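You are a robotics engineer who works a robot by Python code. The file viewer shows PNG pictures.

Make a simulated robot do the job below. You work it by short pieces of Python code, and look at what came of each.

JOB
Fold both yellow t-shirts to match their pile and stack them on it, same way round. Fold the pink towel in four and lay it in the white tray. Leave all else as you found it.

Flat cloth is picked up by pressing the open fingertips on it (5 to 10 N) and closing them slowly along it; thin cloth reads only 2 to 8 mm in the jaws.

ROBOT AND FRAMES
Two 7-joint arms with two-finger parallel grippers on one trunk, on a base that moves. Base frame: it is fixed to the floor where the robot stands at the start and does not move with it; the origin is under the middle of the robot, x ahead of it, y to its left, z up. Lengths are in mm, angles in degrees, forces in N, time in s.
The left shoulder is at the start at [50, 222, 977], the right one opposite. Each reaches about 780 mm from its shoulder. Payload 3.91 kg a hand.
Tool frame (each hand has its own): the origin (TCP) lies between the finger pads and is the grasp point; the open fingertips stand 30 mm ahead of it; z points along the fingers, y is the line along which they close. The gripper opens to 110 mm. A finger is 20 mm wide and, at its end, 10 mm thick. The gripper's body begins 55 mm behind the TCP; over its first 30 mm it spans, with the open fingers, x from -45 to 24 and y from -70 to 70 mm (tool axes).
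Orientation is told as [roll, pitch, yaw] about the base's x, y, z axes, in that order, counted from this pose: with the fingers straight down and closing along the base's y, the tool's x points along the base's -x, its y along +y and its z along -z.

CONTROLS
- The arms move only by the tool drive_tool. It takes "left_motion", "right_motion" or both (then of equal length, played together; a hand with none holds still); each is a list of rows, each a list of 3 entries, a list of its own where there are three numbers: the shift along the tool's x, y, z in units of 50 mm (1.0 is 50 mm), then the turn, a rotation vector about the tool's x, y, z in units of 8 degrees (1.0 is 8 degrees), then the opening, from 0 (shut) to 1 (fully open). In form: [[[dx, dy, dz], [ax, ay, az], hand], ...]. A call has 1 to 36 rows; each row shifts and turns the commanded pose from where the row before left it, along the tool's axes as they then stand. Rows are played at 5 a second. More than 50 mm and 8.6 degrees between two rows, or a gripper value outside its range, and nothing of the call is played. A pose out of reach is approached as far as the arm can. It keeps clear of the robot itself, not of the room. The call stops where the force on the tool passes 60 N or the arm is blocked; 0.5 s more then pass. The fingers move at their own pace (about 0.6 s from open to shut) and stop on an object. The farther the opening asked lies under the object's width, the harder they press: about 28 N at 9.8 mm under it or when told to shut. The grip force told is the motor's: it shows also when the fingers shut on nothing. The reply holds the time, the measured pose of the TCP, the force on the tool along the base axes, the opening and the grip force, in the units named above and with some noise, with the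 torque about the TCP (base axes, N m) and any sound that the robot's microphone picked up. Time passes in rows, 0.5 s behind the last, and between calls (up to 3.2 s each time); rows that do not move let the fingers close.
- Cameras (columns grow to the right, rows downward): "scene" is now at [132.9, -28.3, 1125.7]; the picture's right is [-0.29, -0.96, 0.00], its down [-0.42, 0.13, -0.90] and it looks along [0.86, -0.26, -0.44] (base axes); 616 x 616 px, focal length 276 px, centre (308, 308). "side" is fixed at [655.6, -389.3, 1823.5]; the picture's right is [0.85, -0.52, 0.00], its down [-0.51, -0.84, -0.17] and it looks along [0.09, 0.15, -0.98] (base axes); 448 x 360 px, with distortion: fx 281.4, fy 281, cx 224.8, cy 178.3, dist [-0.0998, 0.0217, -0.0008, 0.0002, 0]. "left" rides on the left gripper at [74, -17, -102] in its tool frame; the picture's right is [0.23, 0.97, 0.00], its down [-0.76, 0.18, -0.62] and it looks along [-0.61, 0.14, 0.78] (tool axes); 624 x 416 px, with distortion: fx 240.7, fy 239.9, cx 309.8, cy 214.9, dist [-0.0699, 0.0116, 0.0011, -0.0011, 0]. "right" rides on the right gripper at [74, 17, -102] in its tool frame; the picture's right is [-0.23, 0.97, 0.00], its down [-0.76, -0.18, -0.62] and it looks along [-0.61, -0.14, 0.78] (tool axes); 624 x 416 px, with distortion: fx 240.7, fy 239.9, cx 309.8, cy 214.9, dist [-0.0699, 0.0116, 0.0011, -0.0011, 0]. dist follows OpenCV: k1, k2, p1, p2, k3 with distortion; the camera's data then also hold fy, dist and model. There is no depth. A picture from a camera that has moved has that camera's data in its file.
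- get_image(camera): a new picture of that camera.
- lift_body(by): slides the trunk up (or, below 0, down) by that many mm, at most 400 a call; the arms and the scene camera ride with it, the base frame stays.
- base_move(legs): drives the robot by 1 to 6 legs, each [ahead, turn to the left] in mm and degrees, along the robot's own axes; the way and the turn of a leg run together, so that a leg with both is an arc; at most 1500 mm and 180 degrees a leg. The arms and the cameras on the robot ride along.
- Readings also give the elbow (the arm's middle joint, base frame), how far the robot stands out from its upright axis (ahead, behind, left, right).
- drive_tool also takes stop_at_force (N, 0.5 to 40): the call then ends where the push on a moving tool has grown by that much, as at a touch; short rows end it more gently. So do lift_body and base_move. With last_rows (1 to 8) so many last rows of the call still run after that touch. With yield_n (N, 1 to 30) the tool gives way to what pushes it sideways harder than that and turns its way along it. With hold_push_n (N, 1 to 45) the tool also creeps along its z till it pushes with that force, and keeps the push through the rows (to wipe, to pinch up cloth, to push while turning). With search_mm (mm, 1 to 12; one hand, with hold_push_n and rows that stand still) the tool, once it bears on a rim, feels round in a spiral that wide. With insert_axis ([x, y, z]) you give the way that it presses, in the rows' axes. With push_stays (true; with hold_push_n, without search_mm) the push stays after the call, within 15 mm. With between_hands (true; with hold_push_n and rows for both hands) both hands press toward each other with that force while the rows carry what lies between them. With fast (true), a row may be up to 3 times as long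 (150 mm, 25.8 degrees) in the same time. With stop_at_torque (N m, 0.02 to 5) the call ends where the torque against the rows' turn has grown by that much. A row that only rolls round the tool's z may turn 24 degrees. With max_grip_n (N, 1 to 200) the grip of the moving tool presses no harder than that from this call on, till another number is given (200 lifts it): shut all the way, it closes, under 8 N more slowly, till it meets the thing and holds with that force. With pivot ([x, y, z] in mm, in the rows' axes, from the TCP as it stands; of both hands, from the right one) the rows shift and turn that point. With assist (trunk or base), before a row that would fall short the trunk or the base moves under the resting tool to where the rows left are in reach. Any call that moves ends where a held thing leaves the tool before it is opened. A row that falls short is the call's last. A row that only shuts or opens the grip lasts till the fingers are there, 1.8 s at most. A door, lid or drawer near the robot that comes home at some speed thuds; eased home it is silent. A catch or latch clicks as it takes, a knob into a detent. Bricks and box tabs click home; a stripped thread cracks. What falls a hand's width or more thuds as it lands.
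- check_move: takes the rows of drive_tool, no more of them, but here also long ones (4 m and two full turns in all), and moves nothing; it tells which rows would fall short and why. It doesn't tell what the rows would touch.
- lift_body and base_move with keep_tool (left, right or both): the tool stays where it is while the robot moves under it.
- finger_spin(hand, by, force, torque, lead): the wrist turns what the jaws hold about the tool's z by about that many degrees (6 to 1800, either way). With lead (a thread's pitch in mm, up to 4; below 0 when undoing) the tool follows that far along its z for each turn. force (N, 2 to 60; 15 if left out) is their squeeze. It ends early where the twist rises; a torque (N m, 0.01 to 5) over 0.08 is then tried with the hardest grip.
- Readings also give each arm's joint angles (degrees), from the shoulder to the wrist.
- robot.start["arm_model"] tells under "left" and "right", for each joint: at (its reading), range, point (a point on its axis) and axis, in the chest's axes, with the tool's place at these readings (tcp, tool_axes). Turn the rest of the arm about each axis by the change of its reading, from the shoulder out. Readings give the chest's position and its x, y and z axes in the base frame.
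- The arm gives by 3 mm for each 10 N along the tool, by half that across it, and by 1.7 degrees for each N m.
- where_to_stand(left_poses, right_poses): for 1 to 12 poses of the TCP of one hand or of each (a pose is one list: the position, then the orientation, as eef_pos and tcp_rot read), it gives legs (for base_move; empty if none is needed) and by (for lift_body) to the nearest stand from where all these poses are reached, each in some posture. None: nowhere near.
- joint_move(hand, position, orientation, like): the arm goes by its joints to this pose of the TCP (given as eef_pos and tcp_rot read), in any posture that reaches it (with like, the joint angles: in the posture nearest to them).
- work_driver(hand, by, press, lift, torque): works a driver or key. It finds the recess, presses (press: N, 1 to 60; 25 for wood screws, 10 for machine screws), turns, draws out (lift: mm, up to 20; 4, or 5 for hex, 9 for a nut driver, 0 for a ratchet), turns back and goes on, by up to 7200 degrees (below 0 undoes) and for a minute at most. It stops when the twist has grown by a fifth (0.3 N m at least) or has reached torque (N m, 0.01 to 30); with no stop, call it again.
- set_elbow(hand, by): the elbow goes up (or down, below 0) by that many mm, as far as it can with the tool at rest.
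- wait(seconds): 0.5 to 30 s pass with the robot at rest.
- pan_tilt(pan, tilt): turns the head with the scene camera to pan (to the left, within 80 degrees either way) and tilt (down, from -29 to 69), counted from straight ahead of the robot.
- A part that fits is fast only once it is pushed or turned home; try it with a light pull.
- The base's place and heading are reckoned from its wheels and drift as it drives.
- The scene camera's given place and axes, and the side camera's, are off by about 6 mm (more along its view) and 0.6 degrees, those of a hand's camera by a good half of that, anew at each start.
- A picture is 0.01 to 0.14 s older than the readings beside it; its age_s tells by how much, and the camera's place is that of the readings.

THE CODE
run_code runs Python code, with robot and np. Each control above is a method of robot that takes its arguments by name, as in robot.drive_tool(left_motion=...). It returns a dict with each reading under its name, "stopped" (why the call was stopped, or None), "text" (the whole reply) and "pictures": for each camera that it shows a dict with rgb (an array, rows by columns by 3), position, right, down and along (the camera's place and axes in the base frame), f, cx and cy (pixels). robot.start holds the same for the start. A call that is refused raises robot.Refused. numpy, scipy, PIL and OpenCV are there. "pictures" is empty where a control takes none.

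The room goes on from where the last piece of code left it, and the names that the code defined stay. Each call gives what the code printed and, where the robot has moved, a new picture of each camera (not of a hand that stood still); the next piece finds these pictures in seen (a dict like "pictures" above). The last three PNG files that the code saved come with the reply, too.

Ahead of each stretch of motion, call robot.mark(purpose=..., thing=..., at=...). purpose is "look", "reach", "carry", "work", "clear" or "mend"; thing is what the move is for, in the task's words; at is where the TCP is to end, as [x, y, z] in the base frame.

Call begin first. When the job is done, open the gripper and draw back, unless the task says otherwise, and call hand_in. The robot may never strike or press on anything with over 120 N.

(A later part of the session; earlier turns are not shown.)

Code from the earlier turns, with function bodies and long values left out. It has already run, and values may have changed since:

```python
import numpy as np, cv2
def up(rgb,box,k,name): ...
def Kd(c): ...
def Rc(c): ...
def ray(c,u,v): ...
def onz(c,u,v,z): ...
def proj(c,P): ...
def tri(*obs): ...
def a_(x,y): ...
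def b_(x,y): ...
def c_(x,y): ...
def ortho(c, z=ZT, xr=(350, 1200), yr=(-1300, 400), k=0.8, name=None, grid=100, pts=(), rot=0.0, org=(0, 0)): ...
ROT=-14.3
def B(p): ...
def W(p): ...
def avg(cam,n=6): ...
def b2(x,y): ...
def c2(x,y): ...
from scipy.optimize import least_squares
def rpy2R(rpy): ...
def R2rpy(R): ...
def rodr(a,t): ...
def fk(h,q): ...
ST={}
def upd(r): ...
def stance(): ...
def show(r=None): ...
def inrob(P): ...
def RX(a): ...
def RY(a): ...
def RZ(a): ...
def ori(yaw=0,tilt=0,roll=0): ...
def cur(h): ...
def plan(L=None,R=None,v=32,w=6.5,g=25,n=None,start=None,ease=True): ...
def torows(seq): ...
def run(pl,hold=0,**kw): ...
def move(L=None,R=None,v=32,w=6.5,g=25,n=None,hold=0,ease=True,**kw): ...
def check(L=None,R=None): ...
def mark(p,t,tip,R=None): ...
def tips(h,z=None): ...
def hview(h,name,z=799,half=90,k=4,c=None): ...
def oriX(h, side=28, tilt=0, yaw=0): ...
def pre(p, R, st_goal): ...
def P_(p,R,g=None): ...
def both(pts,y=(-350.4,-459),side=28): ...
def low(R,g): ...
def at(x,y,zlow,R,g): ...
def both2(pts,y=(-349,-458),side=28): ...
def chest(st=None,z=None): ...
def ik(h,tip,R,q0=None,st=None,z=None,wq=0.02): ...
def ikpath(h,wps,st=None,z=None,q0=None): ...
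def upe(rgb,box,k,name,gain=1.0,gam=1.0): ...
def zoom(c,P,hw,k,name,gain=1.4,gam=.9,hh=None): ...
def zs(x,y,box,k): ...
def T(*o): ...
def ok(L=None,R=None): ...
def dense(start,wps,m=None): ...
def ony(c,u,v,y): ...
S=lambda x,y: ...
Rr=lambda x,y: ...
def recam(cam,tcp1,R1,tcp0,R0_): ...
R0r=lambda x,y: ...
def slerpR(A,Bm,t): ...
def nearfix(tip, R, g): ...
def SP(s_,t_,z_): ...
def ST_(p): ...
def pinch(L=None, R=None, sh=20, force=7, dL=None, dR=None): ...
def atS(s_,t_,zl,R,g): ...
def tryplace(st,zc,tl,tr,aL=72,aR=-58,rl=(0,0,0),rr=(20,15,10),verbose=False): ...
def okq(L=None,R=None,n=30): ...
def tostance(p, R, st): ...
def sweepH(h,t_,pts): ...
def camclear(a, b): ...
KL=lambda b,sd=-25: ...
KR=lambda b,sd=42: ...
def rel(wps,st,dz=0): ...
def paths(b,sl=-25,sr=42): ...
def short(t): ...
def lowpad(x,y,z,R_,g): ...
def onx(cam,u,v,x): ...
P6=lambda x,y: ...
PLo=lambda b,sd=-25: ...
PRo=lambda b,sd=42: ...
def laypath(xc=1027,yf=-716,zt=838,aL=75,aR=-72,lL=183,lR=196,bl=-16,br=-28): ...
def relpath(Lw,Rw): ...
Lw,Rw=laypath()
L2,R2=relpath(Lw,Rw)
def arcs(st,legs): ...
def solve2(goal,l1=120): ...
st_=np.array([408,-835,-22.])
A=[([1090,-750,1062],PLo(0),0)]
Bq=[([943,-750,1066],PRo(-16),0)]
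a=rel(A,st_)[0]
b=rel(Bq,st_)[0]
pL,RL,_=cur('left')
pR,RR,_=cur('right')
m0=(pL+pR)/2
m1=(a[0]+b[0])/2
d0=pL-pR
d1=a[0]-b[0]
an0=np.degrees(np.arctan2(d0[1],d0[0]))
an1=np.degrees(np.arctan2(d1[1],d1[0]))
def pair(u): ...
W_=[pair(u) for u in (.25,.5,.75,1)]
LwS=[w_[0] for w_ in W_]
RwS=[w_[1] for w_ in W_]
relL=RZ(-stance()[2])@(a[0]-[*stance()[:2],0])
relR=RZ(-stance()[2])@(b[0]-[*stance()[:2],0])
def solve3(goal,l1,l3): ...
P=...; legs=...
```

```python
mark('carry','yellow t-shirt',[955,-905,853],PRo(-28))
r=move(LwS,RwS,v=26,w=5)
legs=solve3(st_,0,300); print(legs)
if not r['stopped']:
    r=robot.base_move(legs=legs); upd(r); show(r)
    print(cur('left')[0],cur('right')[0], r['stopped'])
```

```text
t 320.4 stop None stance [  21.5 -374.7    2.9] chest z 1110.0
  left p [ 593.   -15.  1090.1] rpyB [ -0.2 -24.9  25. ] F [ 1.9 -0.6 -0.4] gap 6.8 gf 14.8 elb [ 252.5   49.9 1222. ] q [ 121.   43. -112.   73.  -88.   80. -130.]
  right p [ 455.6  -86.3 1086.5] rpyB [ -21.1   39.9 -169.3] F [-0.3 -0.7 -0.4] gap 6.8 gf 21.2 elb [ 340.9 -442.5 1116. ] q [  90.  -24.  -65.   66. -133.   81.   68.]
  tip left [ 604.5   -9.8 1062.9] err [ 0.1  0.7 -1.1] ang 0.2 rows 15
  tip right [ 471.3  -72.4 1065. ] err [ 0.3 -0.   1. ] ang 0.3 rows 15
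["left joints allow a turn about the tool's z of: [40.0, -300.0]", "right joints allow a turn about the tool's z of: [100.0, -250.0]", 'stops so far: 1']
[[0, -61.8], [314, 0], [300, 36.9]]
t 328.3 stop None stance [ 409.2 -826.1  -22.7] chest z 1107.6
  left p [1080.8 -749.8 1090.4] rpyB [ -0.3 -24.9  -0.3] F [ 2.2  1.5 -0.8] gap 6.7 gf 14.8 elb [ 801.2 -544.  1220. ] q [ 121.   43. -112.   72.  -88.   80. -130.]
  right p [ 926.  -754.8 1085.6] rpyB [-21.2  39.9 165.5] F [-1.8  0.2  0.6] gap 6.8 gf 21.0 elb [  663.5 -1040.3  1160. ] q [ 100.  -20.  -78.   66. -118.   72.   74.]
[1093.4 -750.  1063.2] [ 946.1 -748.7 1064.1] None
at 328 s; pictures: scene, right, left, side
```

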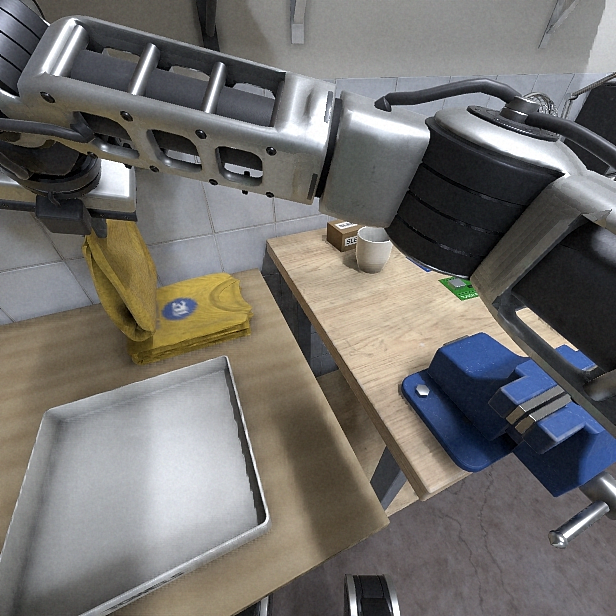

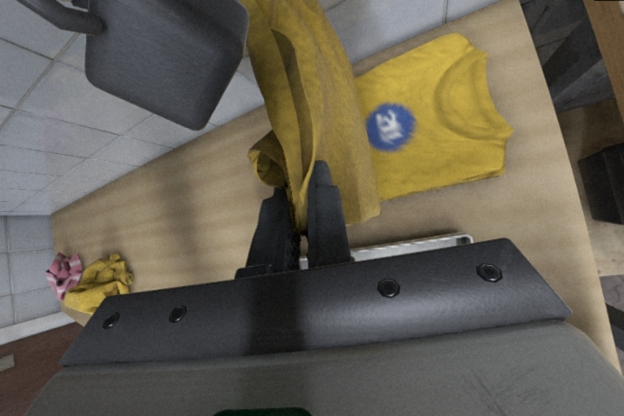

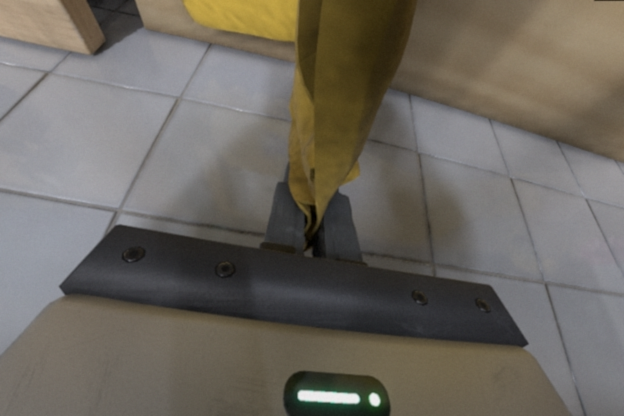

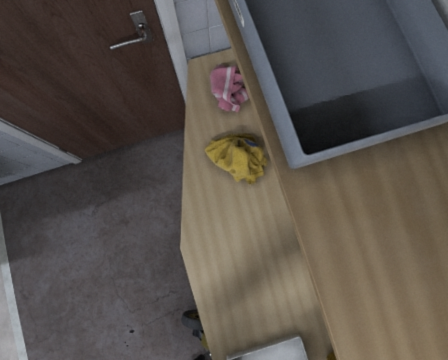

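```python
c=avg('scene',10); cr=avg('right',8); cl=avg('left',6)
upe(c['rgb'],(70,200,290,390),5,'/tmp/z1.png',1.4,1.0)
upe(c['rgb'],(380,300,616,560),4,'/tmp/z2.png',1.3,1.0)
ortho(cr,836,(860,1180),(-1020,-660),2.5,'/tmp/z3.png',grid=50,rot=ROT)
for u,v,z in ((420,499,900),(268,241,900),(388,521,800),(150,614,838),(268,523,838),(228,356,838),(45,411,838),(403,385,905),(478,470,905),(422,391,912)): print((u,v),B(onz(c,u,v,z)))
print(B(c['position']))
```

```text
(420, 499) [  556.6 -1009.3   900. ]
(268, 241) [ 1128.9 -1020.6   900. ]
(388, 521) [ 561.8 -997.5  800. ]
(150, 614) [ 586.6 -736.1  838. ]
(268, 523) [ 610.1 -859.6  838. ]
(228, 356) [ 867.  -862.5  838. ]
(45, 411) [ 869.3 -589.9  838. ]
(403, 385) [  669.3 -1072.1   905. ]
(478, 470) [  553.3 -1081.6   905. ]
(422, 391) [  649.5 -1085.    912. ]
[ 528.2 -874.6 1230.5]
at 329 s; pictures: z1.png, z2.png, z3.png
```

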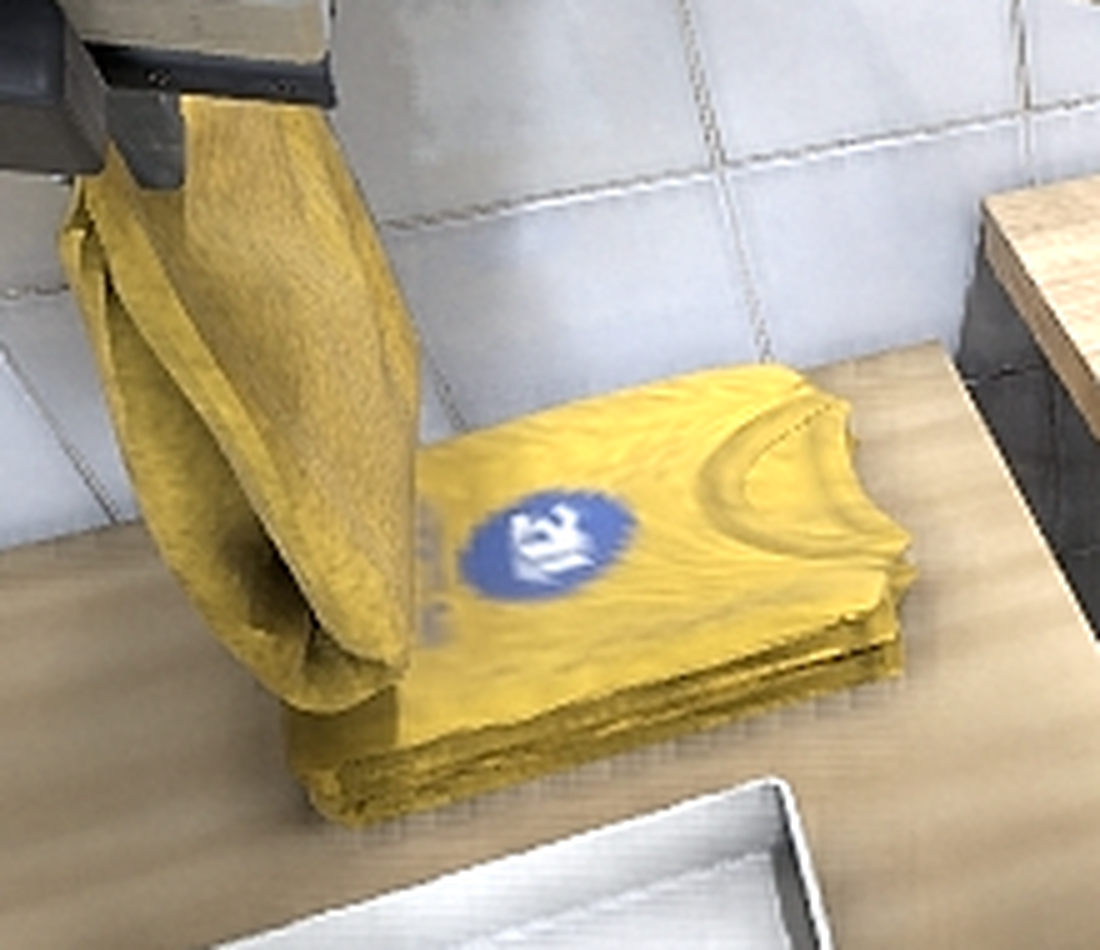

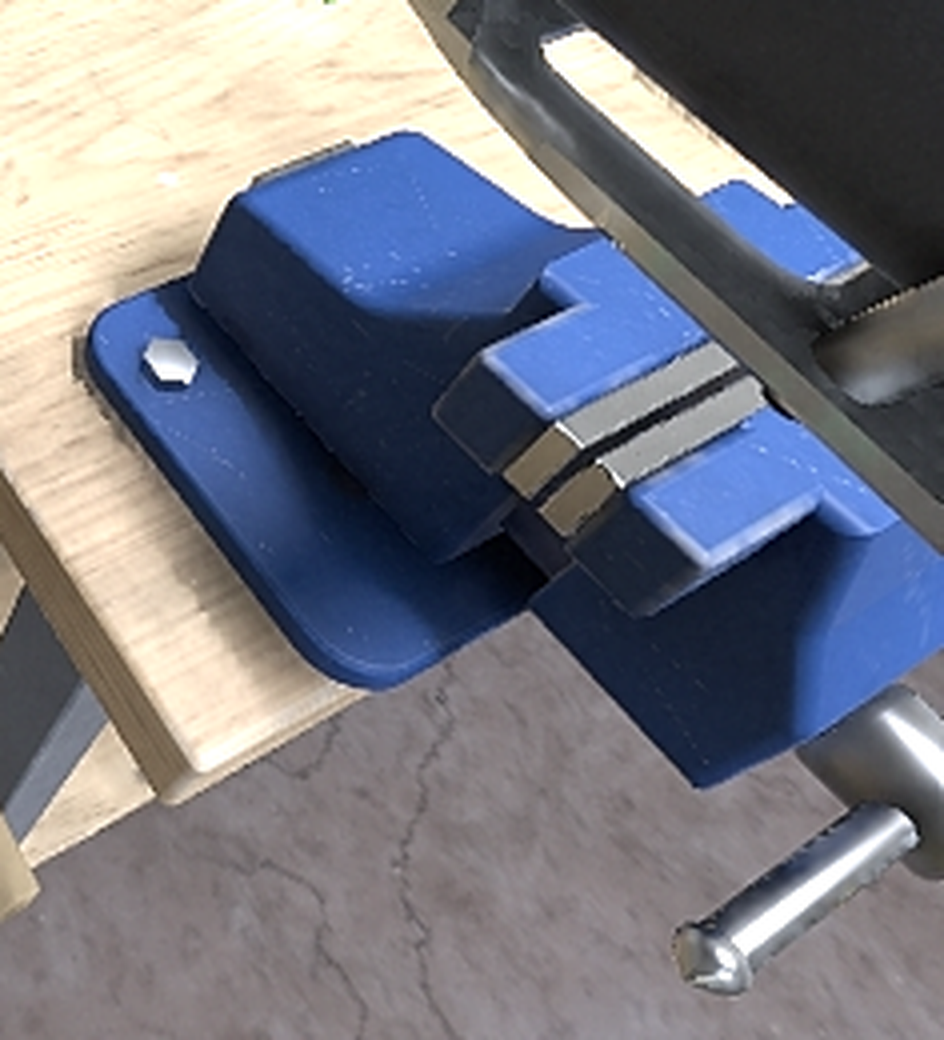

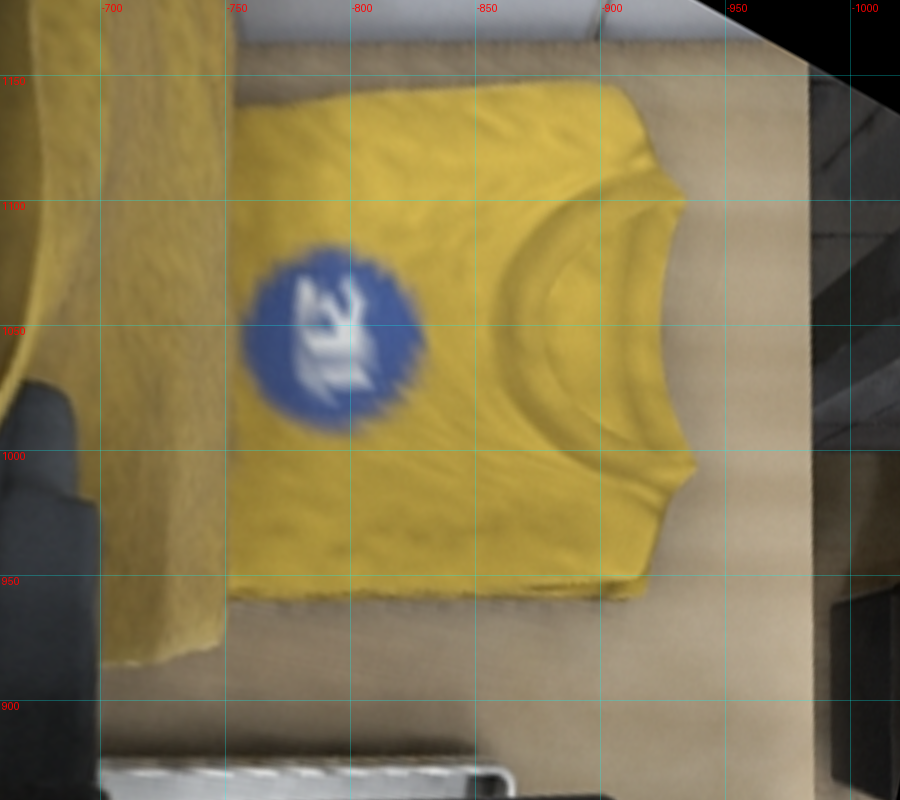

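```python
Z=lambda x,y:(c,70+x/5,200+y/5)
def orth2px(cam,X,Y,z): return tuple(np.ravel(proj(cam,W(np.array([X,Y,z])))))
print('print');T(Z(548,545),(cr,*orth2px(cr,1044,-793,836)))
print('collar far');T(Z(850,403),(cr,*orth2px(cr,1100,-934,836)))
print('collar near');T(Z(910,545),(cr,*orth2px(cr,994,-938,836)))
print('neck');T(Z(700,480),(cr,*orth2px(cr,1046,-858,836)))
print('near-right corner top');T(Z(885,607),(cr,*orth2px(cr,951,-916,836)))
print('far-right corner top');T(Z(788,365),(cr,*orth2px(cr,1146,-906,836)))
print('pkg near bottom corner');T(Z(407,668),(cr,*orth2px(cr,921,-747,836)))
for nm_,(x,y),zs_ in (('pile near-left bottom',(345,825),(800,)),('pile near-right bottom',(902,675),(800,)),('fold edge',(283,760),(810,820,830)),('pkg bottom',(315,712),(850,860,870)),('pkg front',(200,605),(880,900))):
    print(nm_,[B(onz(*Z(x,y),z)).round() for z in zs_])
V=lambda x,y:(c,380+x/4,300+y/4)
print('body bottom',B(onz(*V(192,290),912)),B(onz(*V(440,562),912)))
for nm_,p in (('anvil',(240,205)),('anvil',(370,310)),('jaw',(558,420)),('jaw',(710,560))):
    print(nm_,[np.ravel(ony(*V(*p),y)).round() for y in (-1085,-1105)])
```

```text
print
[1047.4 -790.8  825.8] [array([ 0.8, -0.3]), array([-1.1,  0.6])]
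collar far
[1105.8 -936.   822.5] [array([ 0.8, -0.7]), array([-2.1,  1.5])]
collar near
[ 996.5 -939.6  819. ] [array([ 1.5, -1.3]), array([-3.7,  1.9])]
neck
[1043.3 -857.2  843.4] [array([-0.1,  0. ]), array([ 0.1, -0.1])]
near-right corner top
[ 951.5 -916.8  827.6] [array([ 0.7, -0.5]), array([-1.4,  0.6])]
far-right corner top
[1159.3 -911.8  815.3] [array([-0.,  0.]), array([ 0.1, -0.1])]
pkg near bottom corner
[ 919.7 -755.2  888.9] [array([ 0.3, -0.1]), array([-0.4,  0.1])]
pile near-left bottom [array([ 943., -702.,  800.])]
pile near-right bottom [array([ 937., -915.,  800.])]
fold edge [array([ 977., -683.,  810.]), array([ 966., -687.,  820.]), array([ 955., -692.,  830.])]
pkg bottom [array([ 954., -710.,  850.]), array([ 943., -715.,  860.]), array([ 931., -719.,  870.])]
pkg front [array([ 992., -683.,  880.]), array([ 966., -694.,  900.])]
body bottom [  669.1 -1111.5   912. ] [  569.9 -1113.8   912. ]
anvil [array([  652., -1085.,   990.]), array([  664., -1105.,   967.])]
anvil [array([  610., -1085.,   997.]), array([  618., -1105.,   974.])]
jaw [array([  568., -1085.,  1013.]), array([  572., -1105.,   993.])]
jaw [array([  537., -1085.,  1014.]), array([  538., -1105.,   994.])]
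at 329 s; pictures: none, as the robot has not moved
```

```python
XL,XR=1126,979
def arcp(th,b_l,b_r,yp=-697,zp=842,k=1.0):
    a=np.radians(th)
    return ([XL,yp-(185-10)*k*np.sin(a)-8*np.cos(a),zp+(185-10)*k*np.cos(a)],PLo(b_l),0),([XR,yp-(194-10)*k*np.sin(a)-16*np.cos(a),zp+(194-10)*k*np.cos(a)],PRo(b_r),0)
S0=arcp(0,-2,-24)
full=[S0,arcp(25,-8,-27,k=.98),arcp(55,-12,-28,k=.98),arcp(87,-14,-28,k=1.02)]
for w_ in full: print(np.round(w_[0][0]),np.round(w_[1][0]),camclear(*w_))
Lw=[(np.array(S0[0][0])+[-4,-4,22],S0[0][1],0),S0[0]]; Rw=[(np.array(S0[1][0])+[-4,-4,22],S0[1][1],0),S0[1]]
print(ok(Lw+[w_[0] for w_ in full[1:]],Rw+[w_[1] for w_ in full[1:]]))
ikpath('right',[w_[1] for w_ in full]); ikpath('left',[w_[0] for w_ in full])
```

```text
[1126. -705. 1017.] [ 979. -713. 1026.] 28.1
[1126. -777.  997.] [ 979. -788. 1005.] 28.1
[1126. -842.  940.] [ 979. -854.  945.] 28.5
[1126. -876.  851.] [ 979. -885.  852.] 29.6
check: right hand would fall short: row 1, 2 (row 1: joint 2 at its end (1 is at the shoulder); short by 3.0 mm and 0.0 degrees; another posture of the arm reaches the last pose; with assist the robot looks for a place from which the rows are in reach)
False
[ 979. -713. 1026.] q [ 101.  -22.  -90.   60. -111.   52.   79.] err 8.9 2.5 elb [  663. -1032.  1159.] wr [ 825. -794. 1170.]
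[ 979. -788. 1005.] q [  98.  -10.  -91.   71. -112.   50.   80.] err 0.0 0.0 elb [  662. -1095.  1148.] wr [ 832. -862. 1151.]
[ 979. -854.  945.] q [  92.    1.  -96.   79. -117.   43.   80.] err 0.0 0.0 elb [  650. -1153.  1115.] wr [ 832. -931. 1090.]
[ 979. -885.  852.] q [  82.    5. -100.   77. -127.   35.   81.] err 0.0 0.0 elb [  640. -1168.  1061.] wr [ 832. -962.  996.]
[1126. -705. 1017.] q [ 116.   45. -114.   68.  -90.   75. -137.] err 0.0 0.0 elb [ 805. -535. 1197.] wr [1033. -712. 1216.]
[1126. -777.  997.] q [ 112.   32. -115.   61.  -91.   77. -131.] err 0.0 0.0 elb [ 824. -606. 1197.] wr [1033. -804. 1195.]
[1126. -842.  940.] q [ 103.   18. -116.   49.  -93.   75. -128.] err 0.0 0.0 elb [ 831. -679. 1166.] wr [1033. -884. 1135.]
[1126. -876.  851.] q [  92.    8. -118.   34.  -95.   70. -128.] err 0.0 0.0 elb [ 824. -734. 1106.] wr [1033. -924. 1045.]
at 329 s; pictures: scene, side
```

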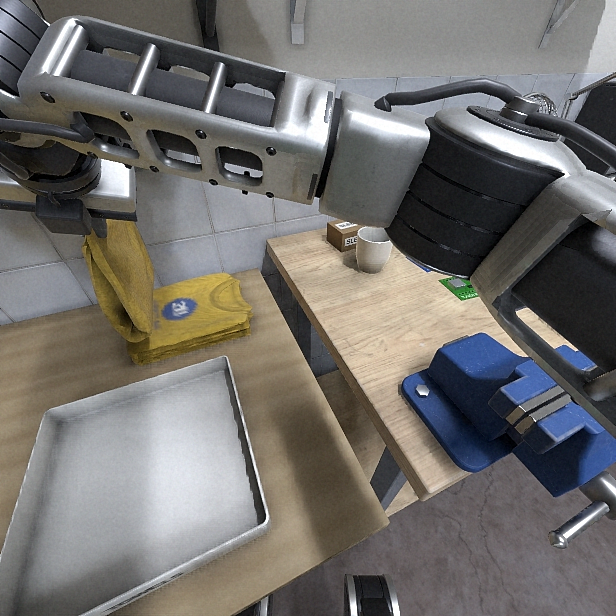

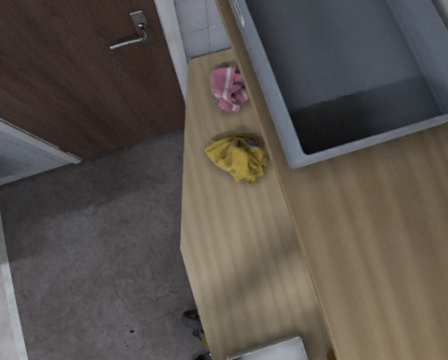

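```python
S0=arcp(0,-4,-29,yp=-700)
Lw=[(np.array(S0[0][0])+[-4,-4,22],S0[0][1],0),S0[0]]; Rw=[(np.array(S0[1][0])+[-4,-4,22],S0[1][1],0),S0[1]]
if ok(Lw,Rw):
    r=move(Lw,Rw,v=12,w=3)
    c=avg('scene',8); upe(c['rgb'],(50,200,270,390),5,'/tmp/z1.png',1.4,1.0)
```

```text
check: every row is in reach
t 331.3 stop None stance [ 409.7 -826.3  -22.6] chest z 1107.7
  left p [1112.3 -709.9 1044.3] rpyB [  4.6 -24.9  -2. ] F [1.1 0.8 1. ] gap 6.7 gf 14.9 elb [ 808.7 -541.  1199. ] q [ 116.   44. -114.   68.  -91.   77. -136.]
  right p [ 958.5 -726.2 1045.3] rpyB [-36.4  35.7 156.5] F [-2.1 -1.2  0. ] gap 6.8 gf 20.9 elb [  668.3 -1026.7  1120. ] q [  92.  -23.  -78.   59. -122.   58.   76.]
  tip left [1125.  -707.9 1017.2] err [-1.   0.1  0.2] ang 0.2 rows 8
  tip right [ 978.5 -715.5 1025.7] err [-0.5  0.5 -0.3] ang 0.3 rows 8
["left joints allow a turn about the tool's z of: [30.0, -300.0]", "right joints allow a turn about the tool's z of: [90.0, -250.0]", 'stops so far: 1']
at 332 s; pictures: scene, right, left, side, z1.png
```

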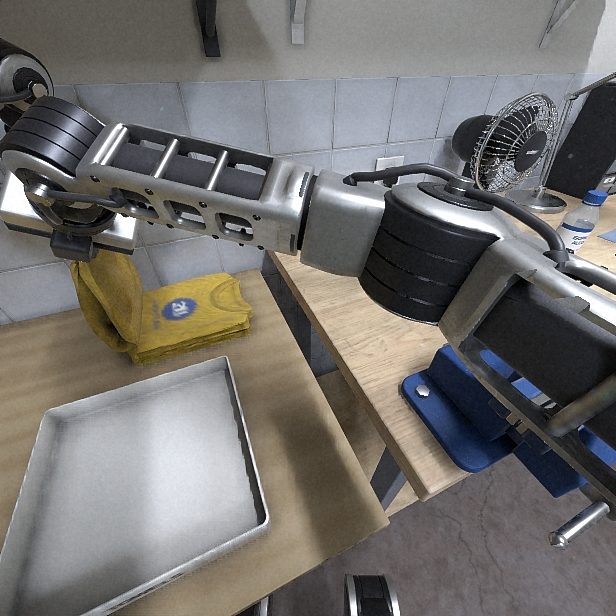

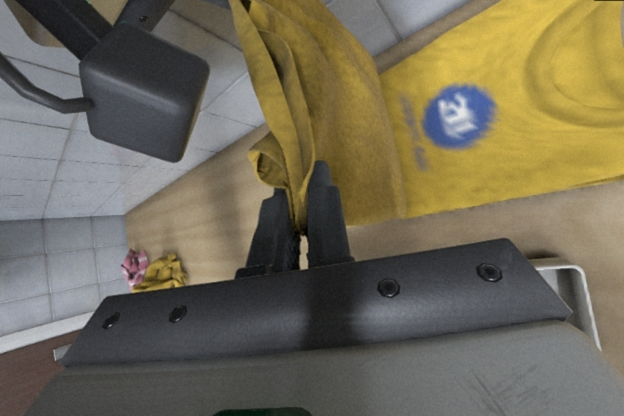

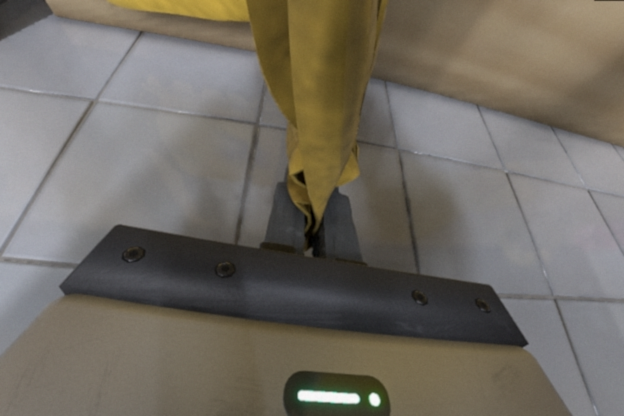

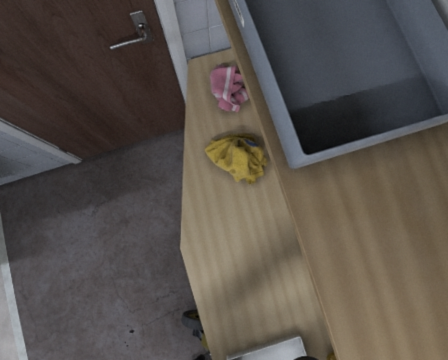

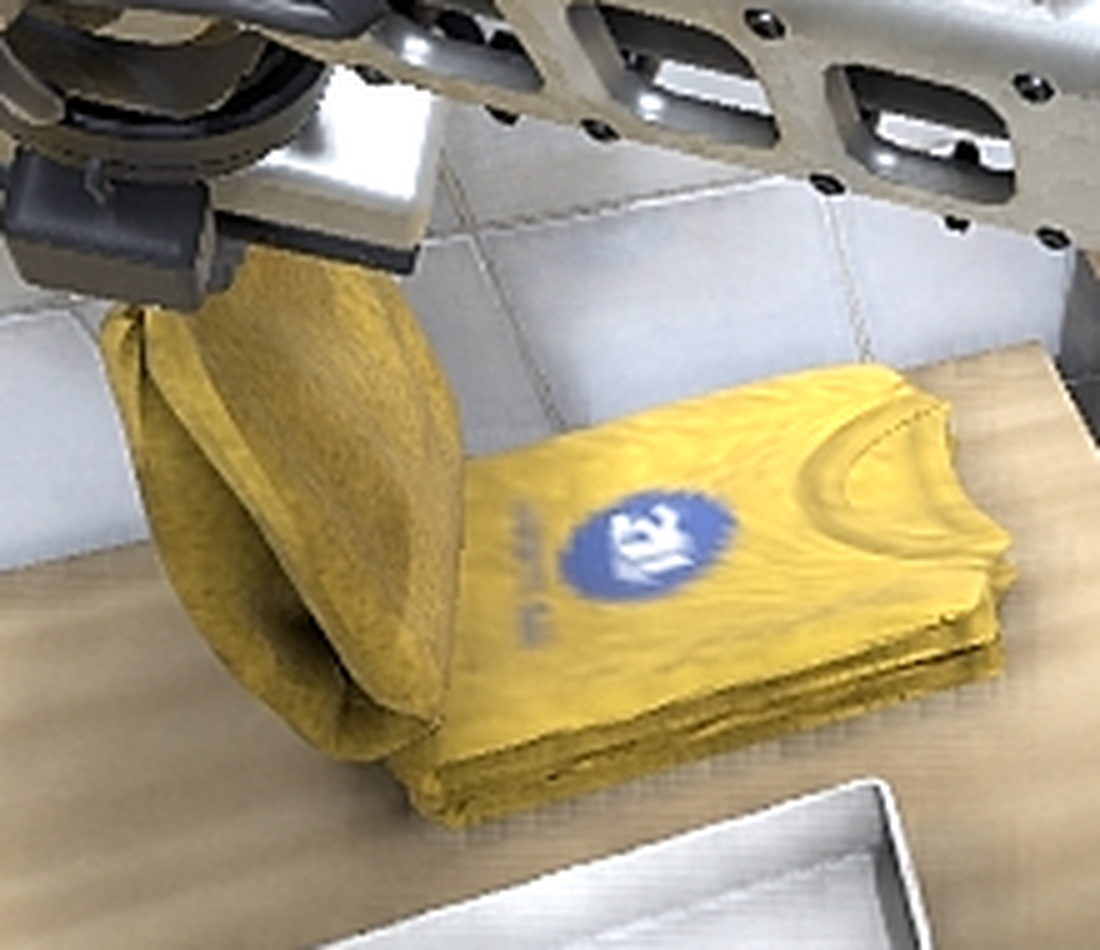

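```python
path=[arcp(22,-8,-29,yp=-699,k=.99),arcp(45,-12,-29,yp=-698,k=.99)]
Lw=[w_[0] for w_ in path]; Rw=[w_[1] for w_ in path]
if ok(Lw,Rw):
    r=move(Lw,Rw,v=16,w=3)
    c=avg('scene',8); upe(c['rgb'],(70,200,290,390),5,'/tmp/z1.png',1.4,1.0)
```

```text
check: every row is in reach
t 334.1 stop None stance [ 409.7 -826.3  -22.6] chest z 1107.7
  left p [1113.1 -832.   991.3] rpyB [ 12.9 -24.6  -5.2] F [1.2 1.2 1.8] gap 6.5 gf 13.8 elb [ 831.1 -661.2 1177. ] q [ 106.   21. -114.   52.  -94.   78. -129.]
  right p [ 958.7 -848.9  990.2] rpyB [-36.9  35.7 156.2] F [-2.1  0.5  1.8] gap 6.8 gf 21.0 elb [  653.1 -1141.   1077. ] q [  83.   -1.  -81.   78. -124.   54.   74.]
  tip left [1125.8 -826.5  964.7] err [-0.2 -0.3  0.2] ang 0.4 rows 10
  tip right [ 978.8 -838.1  970.7] err [-0.2  0.  -0.1] ang 0.2 rows 10
["left joints allow a turn about the tool's z of: [40.0, -300.0]", "right joints allow a turn about the tool's z of: [130.0, -260.0]", 'stops so far: 1']
at 334 s; pictures: scene, right, left, side, z1.png
```

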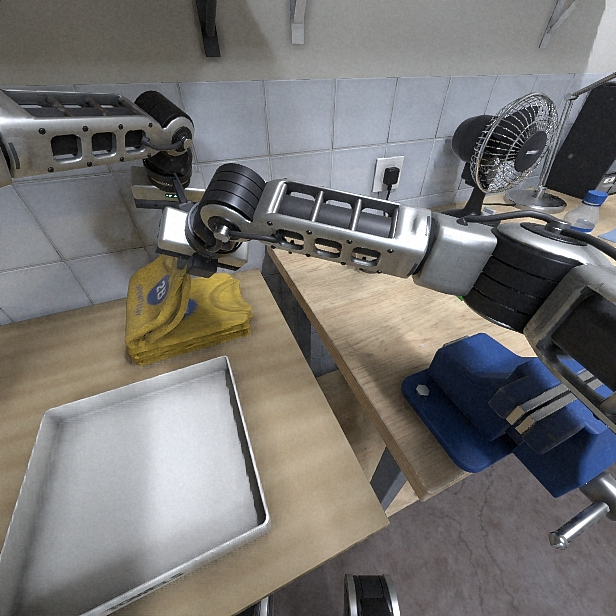

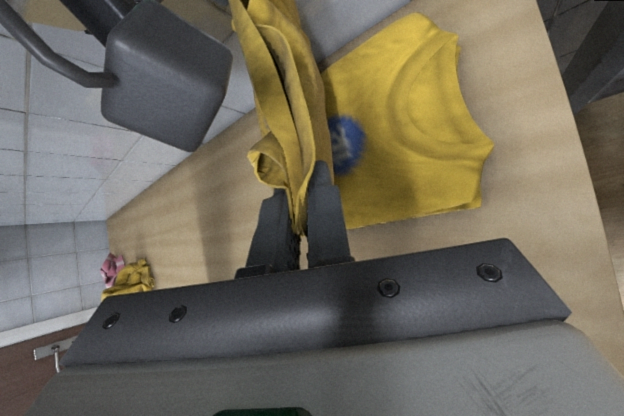

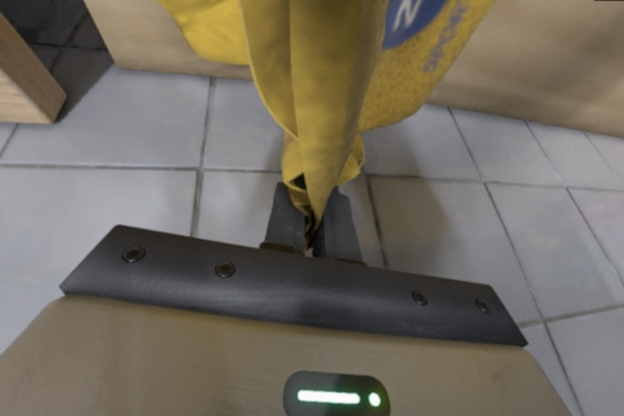

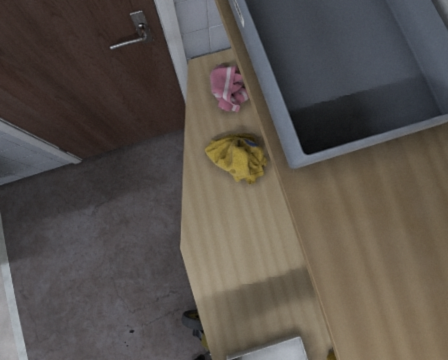

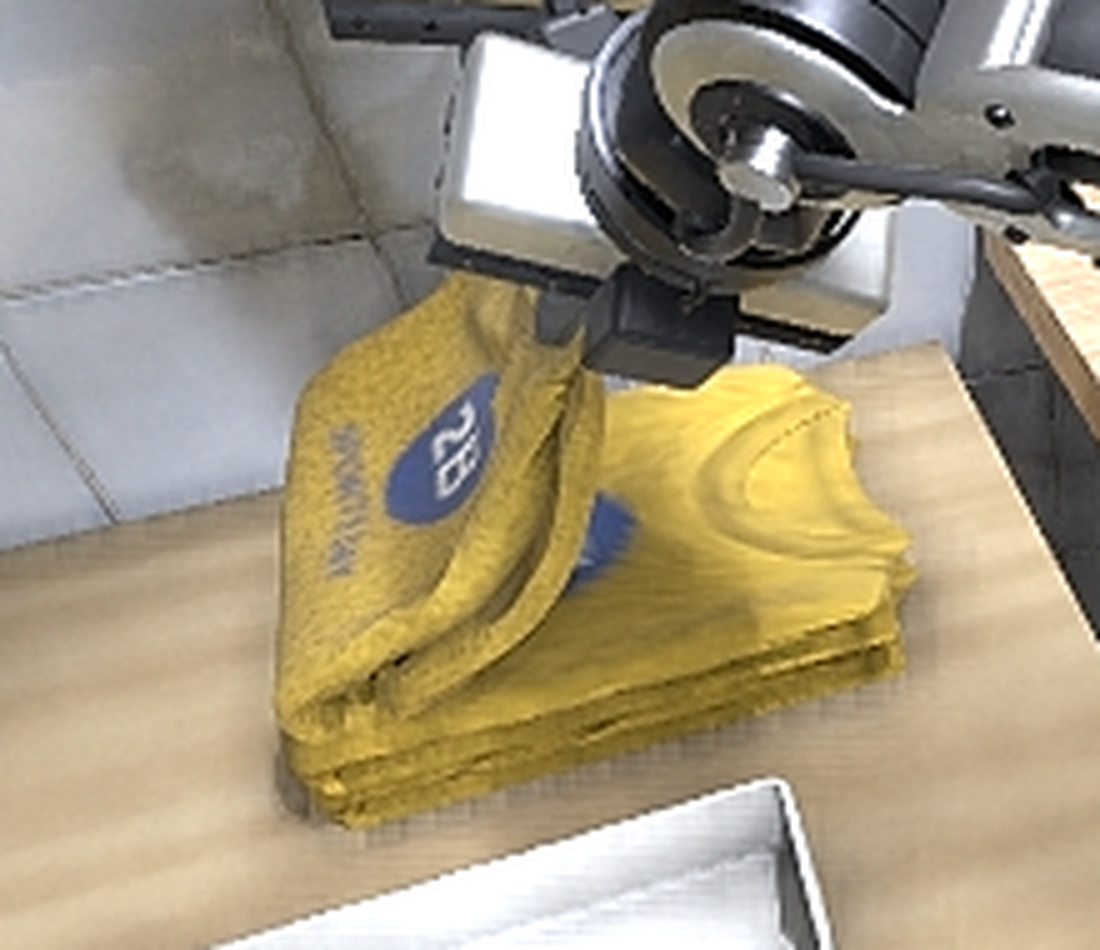

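```python
r=robot.set_elbow(hand='right',by=110); upd(r); show(r)
path=[arcp(66,-14,-29,yp=-698,k=1.0),arcp(85,-15,-28,yp=-698,k=1.02)]
Lw=[w_[0] for w_ in path]; Rw=[w_[1] for w_ in path]
print([np.round(w_[0]) for w_ in Lw+Rw])
ikpath('right',Rw)
if ST['right_elbow'][2]>1150 and ok(Lw,Rw):
    r=move(Lw,Rw,v=14,w=3)
    c=avg('scene',8); upe(c['rgb'],(90,200,310,390),5,'/tmp/z1.png',1.4,1.0)
```

```text
t 335.4 stop None stance [ 409.6 -826.3  -22.6] chest z 1107.6
  left p [1113.4 -831.5  991. ] rpyB [ 12.8 -24.6  -5.2] F [1.  1.1 1.6] gap 6.5 gf 14.3 elb [ 830.8 -660.2 1177. ] q [ 106.   21. -114.   52.  -94.   78. -129.]
  right p [ 958.9 -848.7  989.7] rpyB [-36.8  35.7 156.5] F [-2.7  0.2 -0.3] gap 6.8 gf 21.1 elb [  647.2 -1126.   1190. ] q [ 108.   -3. -111.   78. -104.   31.   88.]
[array([1126., -861.,  913.]), array([1126., -877.,  858.]), array([ 979., -873.,  917.]), array([ 979., -886.,  858.])]
[ 979. -873.  917.] q [ 101.    1. -114.   80. -113.   27.   92.] err 0.0 0.0 elb [  647. -1150.  1159.] wr [ 832. -952. 1060.]
[ 979. -886.  858.] q [  94.    1. -116.   78. -124.   26.   95.] err 0.0 0.0 elb [  650. -1155.  1118.] wr [ 832. -963. 1003.]
check: every row is in reach
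t 338.1 stop None stance [ 409.6 -826.4  -22.6] chest z 1107.1
  left p [1112.8 -885.   886.8] rpyB [ 16.9 -24.3  -7.2] F [0.9 0.2 5.8] gap 6.7 gf 14.4 elb [ 823.2 -739.6 1106. ] q [  92.    6. -116.   33.  -96.   72. -130.]
  right p [ 958.3 -896.8  880.8] rpyB [-36.3  36.6 156.5] F [-2.9 -1.7  7.7] gap 6.8 gf 20.7 elb [  649.3 -1154.4  1122. ] q [  95.    1. -117.   78. -126.   25.   98.]
  tip left [1125.6 -877.8  860.6] err [-0.4 -1.3  3.1] ang 0.5 rows 10
  tip right [ 978.6 -886.2  861.4] err [-0.4  0.1  3. ] ang 0.7 rows 10
["left joints allow a turn about the tool's z of: [40.0, -300.0]", "right joints allow a turn about the tool's z of: [140.0, -340.0]", 'stops so far: 1']
at 338 s; pictures: scene, right, left, side, z1.png
```

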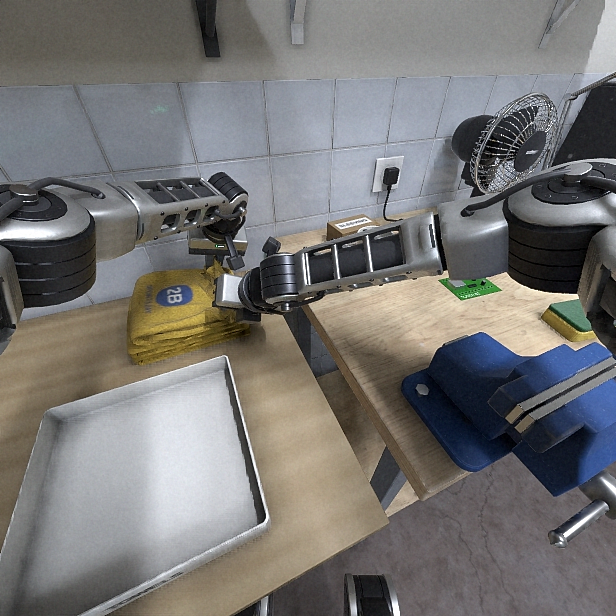

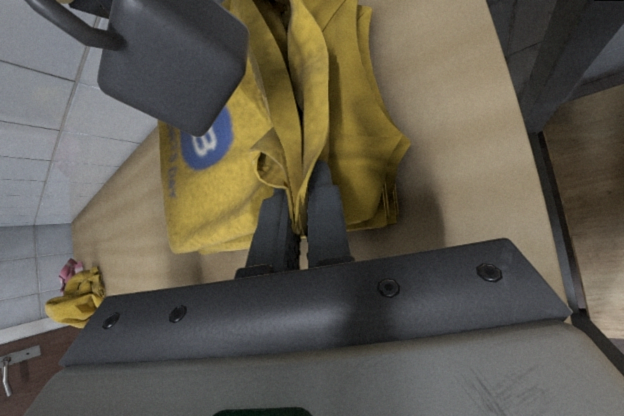

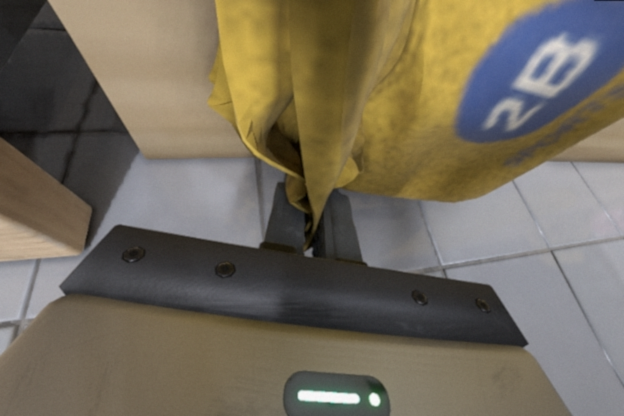

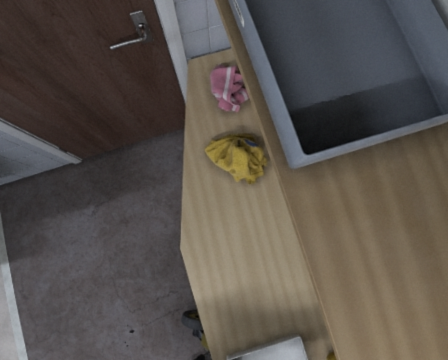

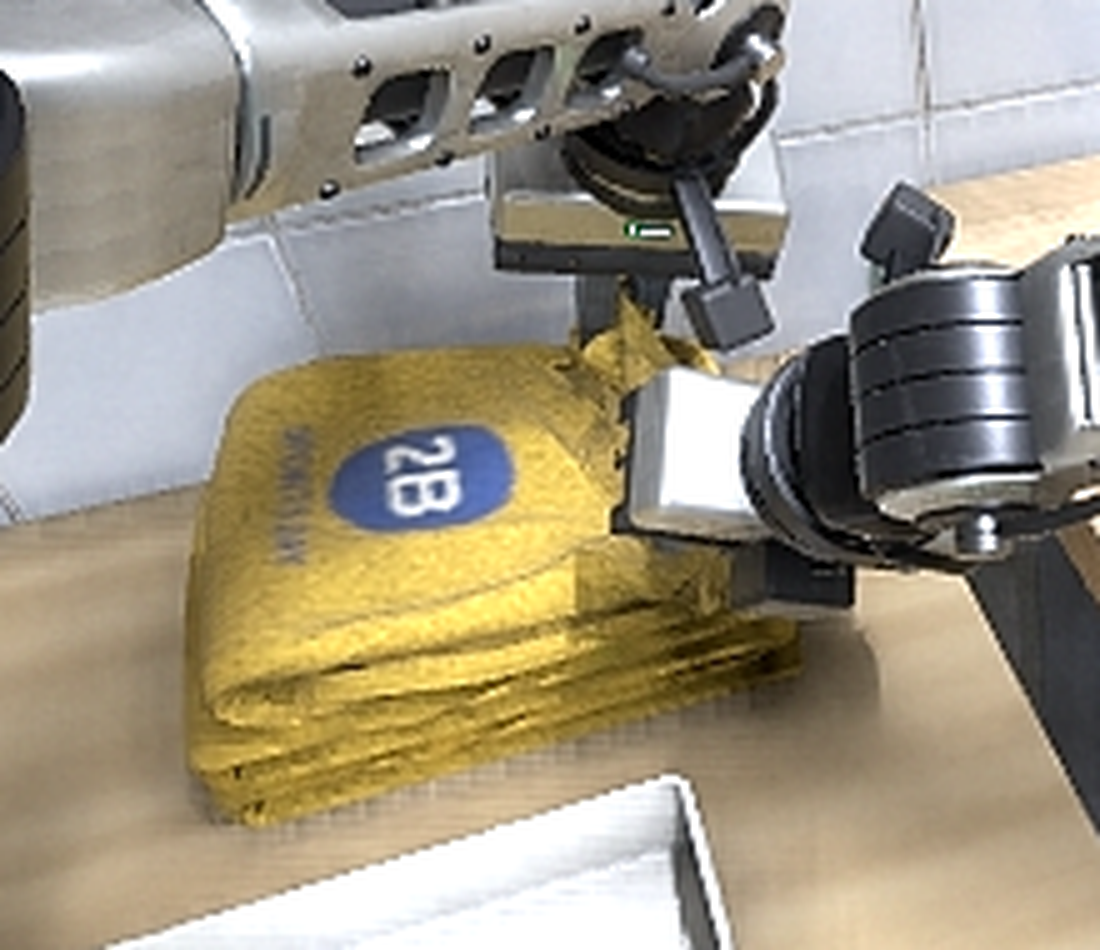

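```python
pL,RL,_=cur('left'); pR,RR,_=cur('right')
Lw=[(pL+[0,-15,9],PLo(-8),38),(pL+[-2,-36,16],PLo(-2),38),(pL+[-22,-44,66],PLo(0),38)]
Rw=[(pR+[0,-14,12],PRo(-14),38),(pR+[-2,-35,19],PRo(-3),38),(pR+[-22,-40,70],PRo(0),38)]
print([camclear(a,b) for a,b in zip(Lw,Rw)])
if ok(Lw,Rw):
    mark('clear','yellow t-shirt',Rw[-1][0],Rw[-1][1])
    r=move(Lw,Rw,v=14,g=12,w=5)
    c=avg('scene',8); upe(c['rgb'],(90,200,310,390),5,'/tmp/z1.png',1.4,1.0)
```

```text
[np.float64(29.3), np.float64(29.4), np.float64(29.2)]
check: every row is in reach
t 341.1 stop None stance [ 409.6 -826.4  -22.6] chest z 1108.5
  left p [1091.6 -920.4  950.8] rpyB [  0.  -24.9  -0. ] F [ 2.4 -0.2 -0.5] gap 38.0 gf 0.0 elb [ 831.7 -696.1 1152. ] q [ 100.   15. -110.   50.  -93.   70. -120.]
  right p [ 937.7 -925.9  951.7] rpyB [   0.3   41.8 -179.8] F [-1.5  0.1 -1. ] gap 38.4 gf 0.0 elb [  638.9 -1122.   1217. ] q [ 113.   -4. -121.   85. -109.   46.   82.]
  tip left [1104.2 -920.4  923.6] err [ 0.6  1.4 -3.1] ang 0.1 rows 11
  tip right [ 957.7 -926.   929.3] err [ 1.1  0.3 -2.1] ang 0.3 rows 11
["left joints allow a turn about the tool's z of: [50.0, -290.0]", "right joints allow a turn about the tool's z of: [130.0, -260.0]", 'stops so far: 1']
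at 341 s; pictures: scene, right, left, side, z1.png
```

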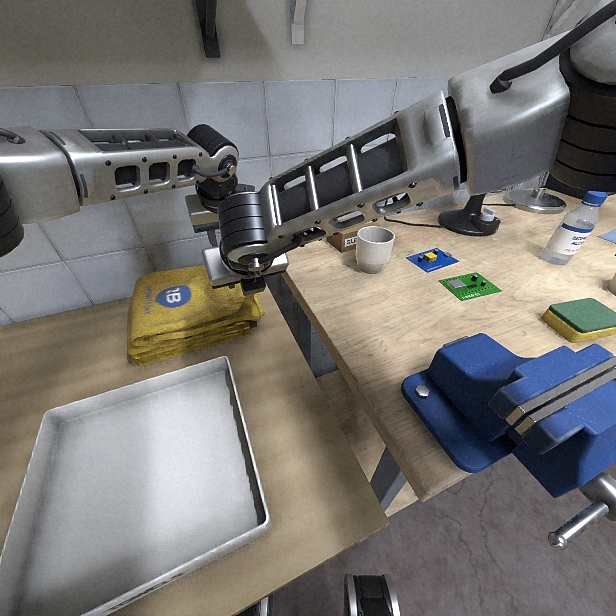

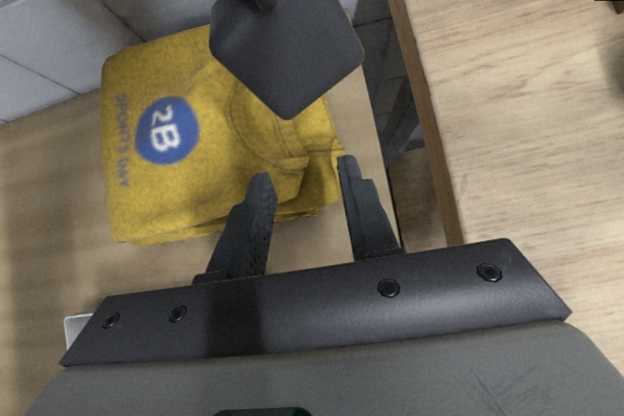

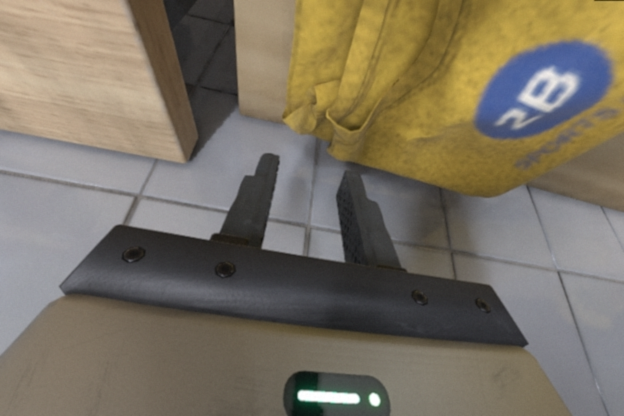

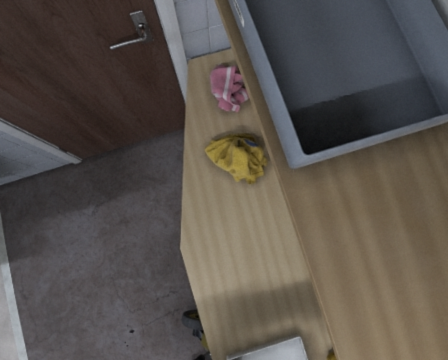

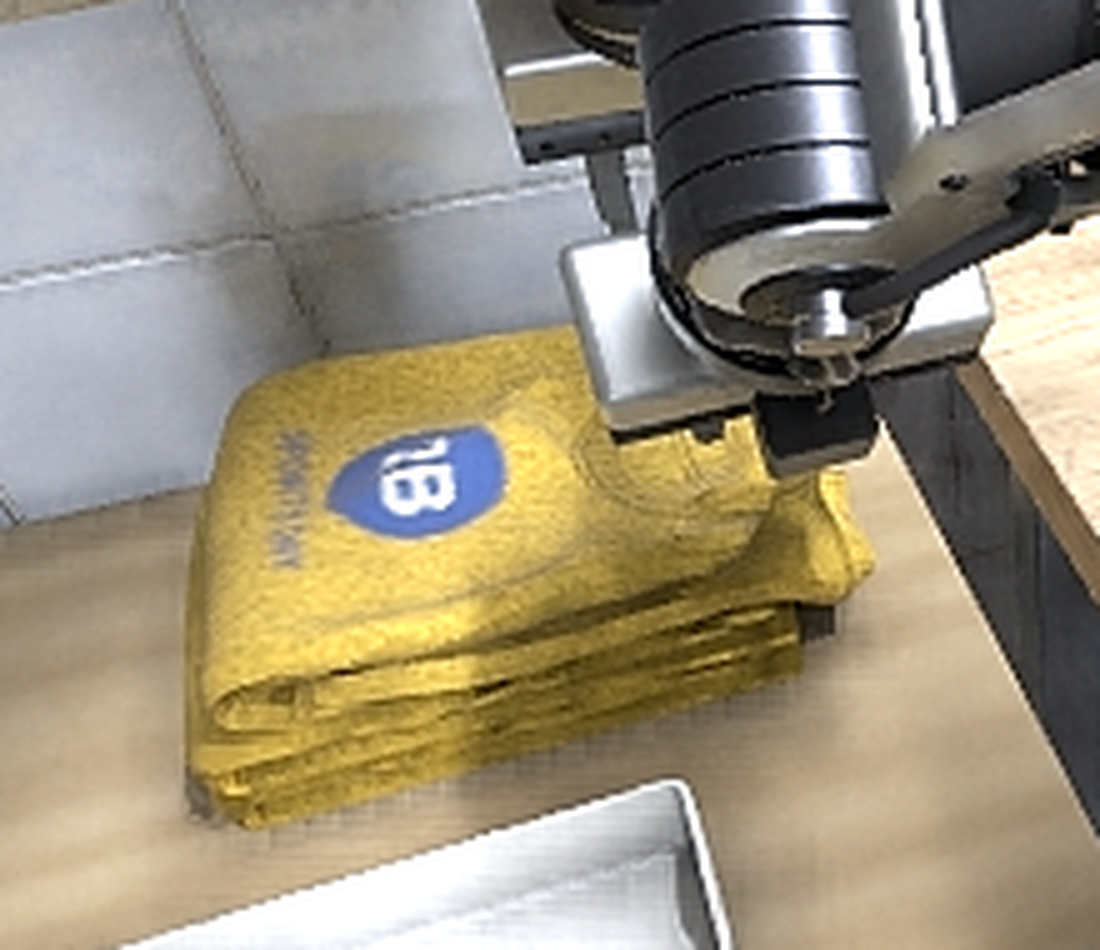

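```python
cr=avg('right',8); cl=avg('left',8)
Z=lambda x,y:(c,90+x/5,200+y/5)
print('print');T(Z(420,482),(cr,167,131),(cl,543,92))
print('hem near corner');T(Z(872,570),(cr,338,143))
print('text S');T(Z(295,432),(cr,119,95),(cl,507,163))
print('text Y');T(Z(290,565),(cr,124,187))
print('collar far pt');T((cl,330,112),(cr,283,62))
ortho(cr,858,(860,1180),(-1020,-660),2.5,'/tmp/z3.png',grid=50,rot=ROT)
upe(cr['rgb'],(90,10,380,260),3,'/tmp/z2.png',1.3,1.0)
upe(cl['rgb'],(270,0,624,210),3,'/tmp/z1.png',1.5,1.0)
```

```text
print
[1042.8 -788.6  868.4] [array([-0.8, -0.9]), array([3.3, 4.8]), array([-3.7,  5. ])]
hem near corner
[1032.3 -960.4  761.5] [array([-3.1,  0.3]), array([5.8, 0.2])]
text S
[1104.7 -738.   864.1] [array([-1.3, -0.4]), array([9.1, 0.5]), array([6., 4.])]
text Y
[ 996.4 -742.1  878.5] [array([-1.6, -1.1]), array([3.7, 1.3])]
collar far pt
[ 987.8 -933.7 1000. ] [array([ 39.5, -54.8]), array([  1.2, -10.5])]
at 341 s; pictures: z3.png, z2.png, z1.png
```

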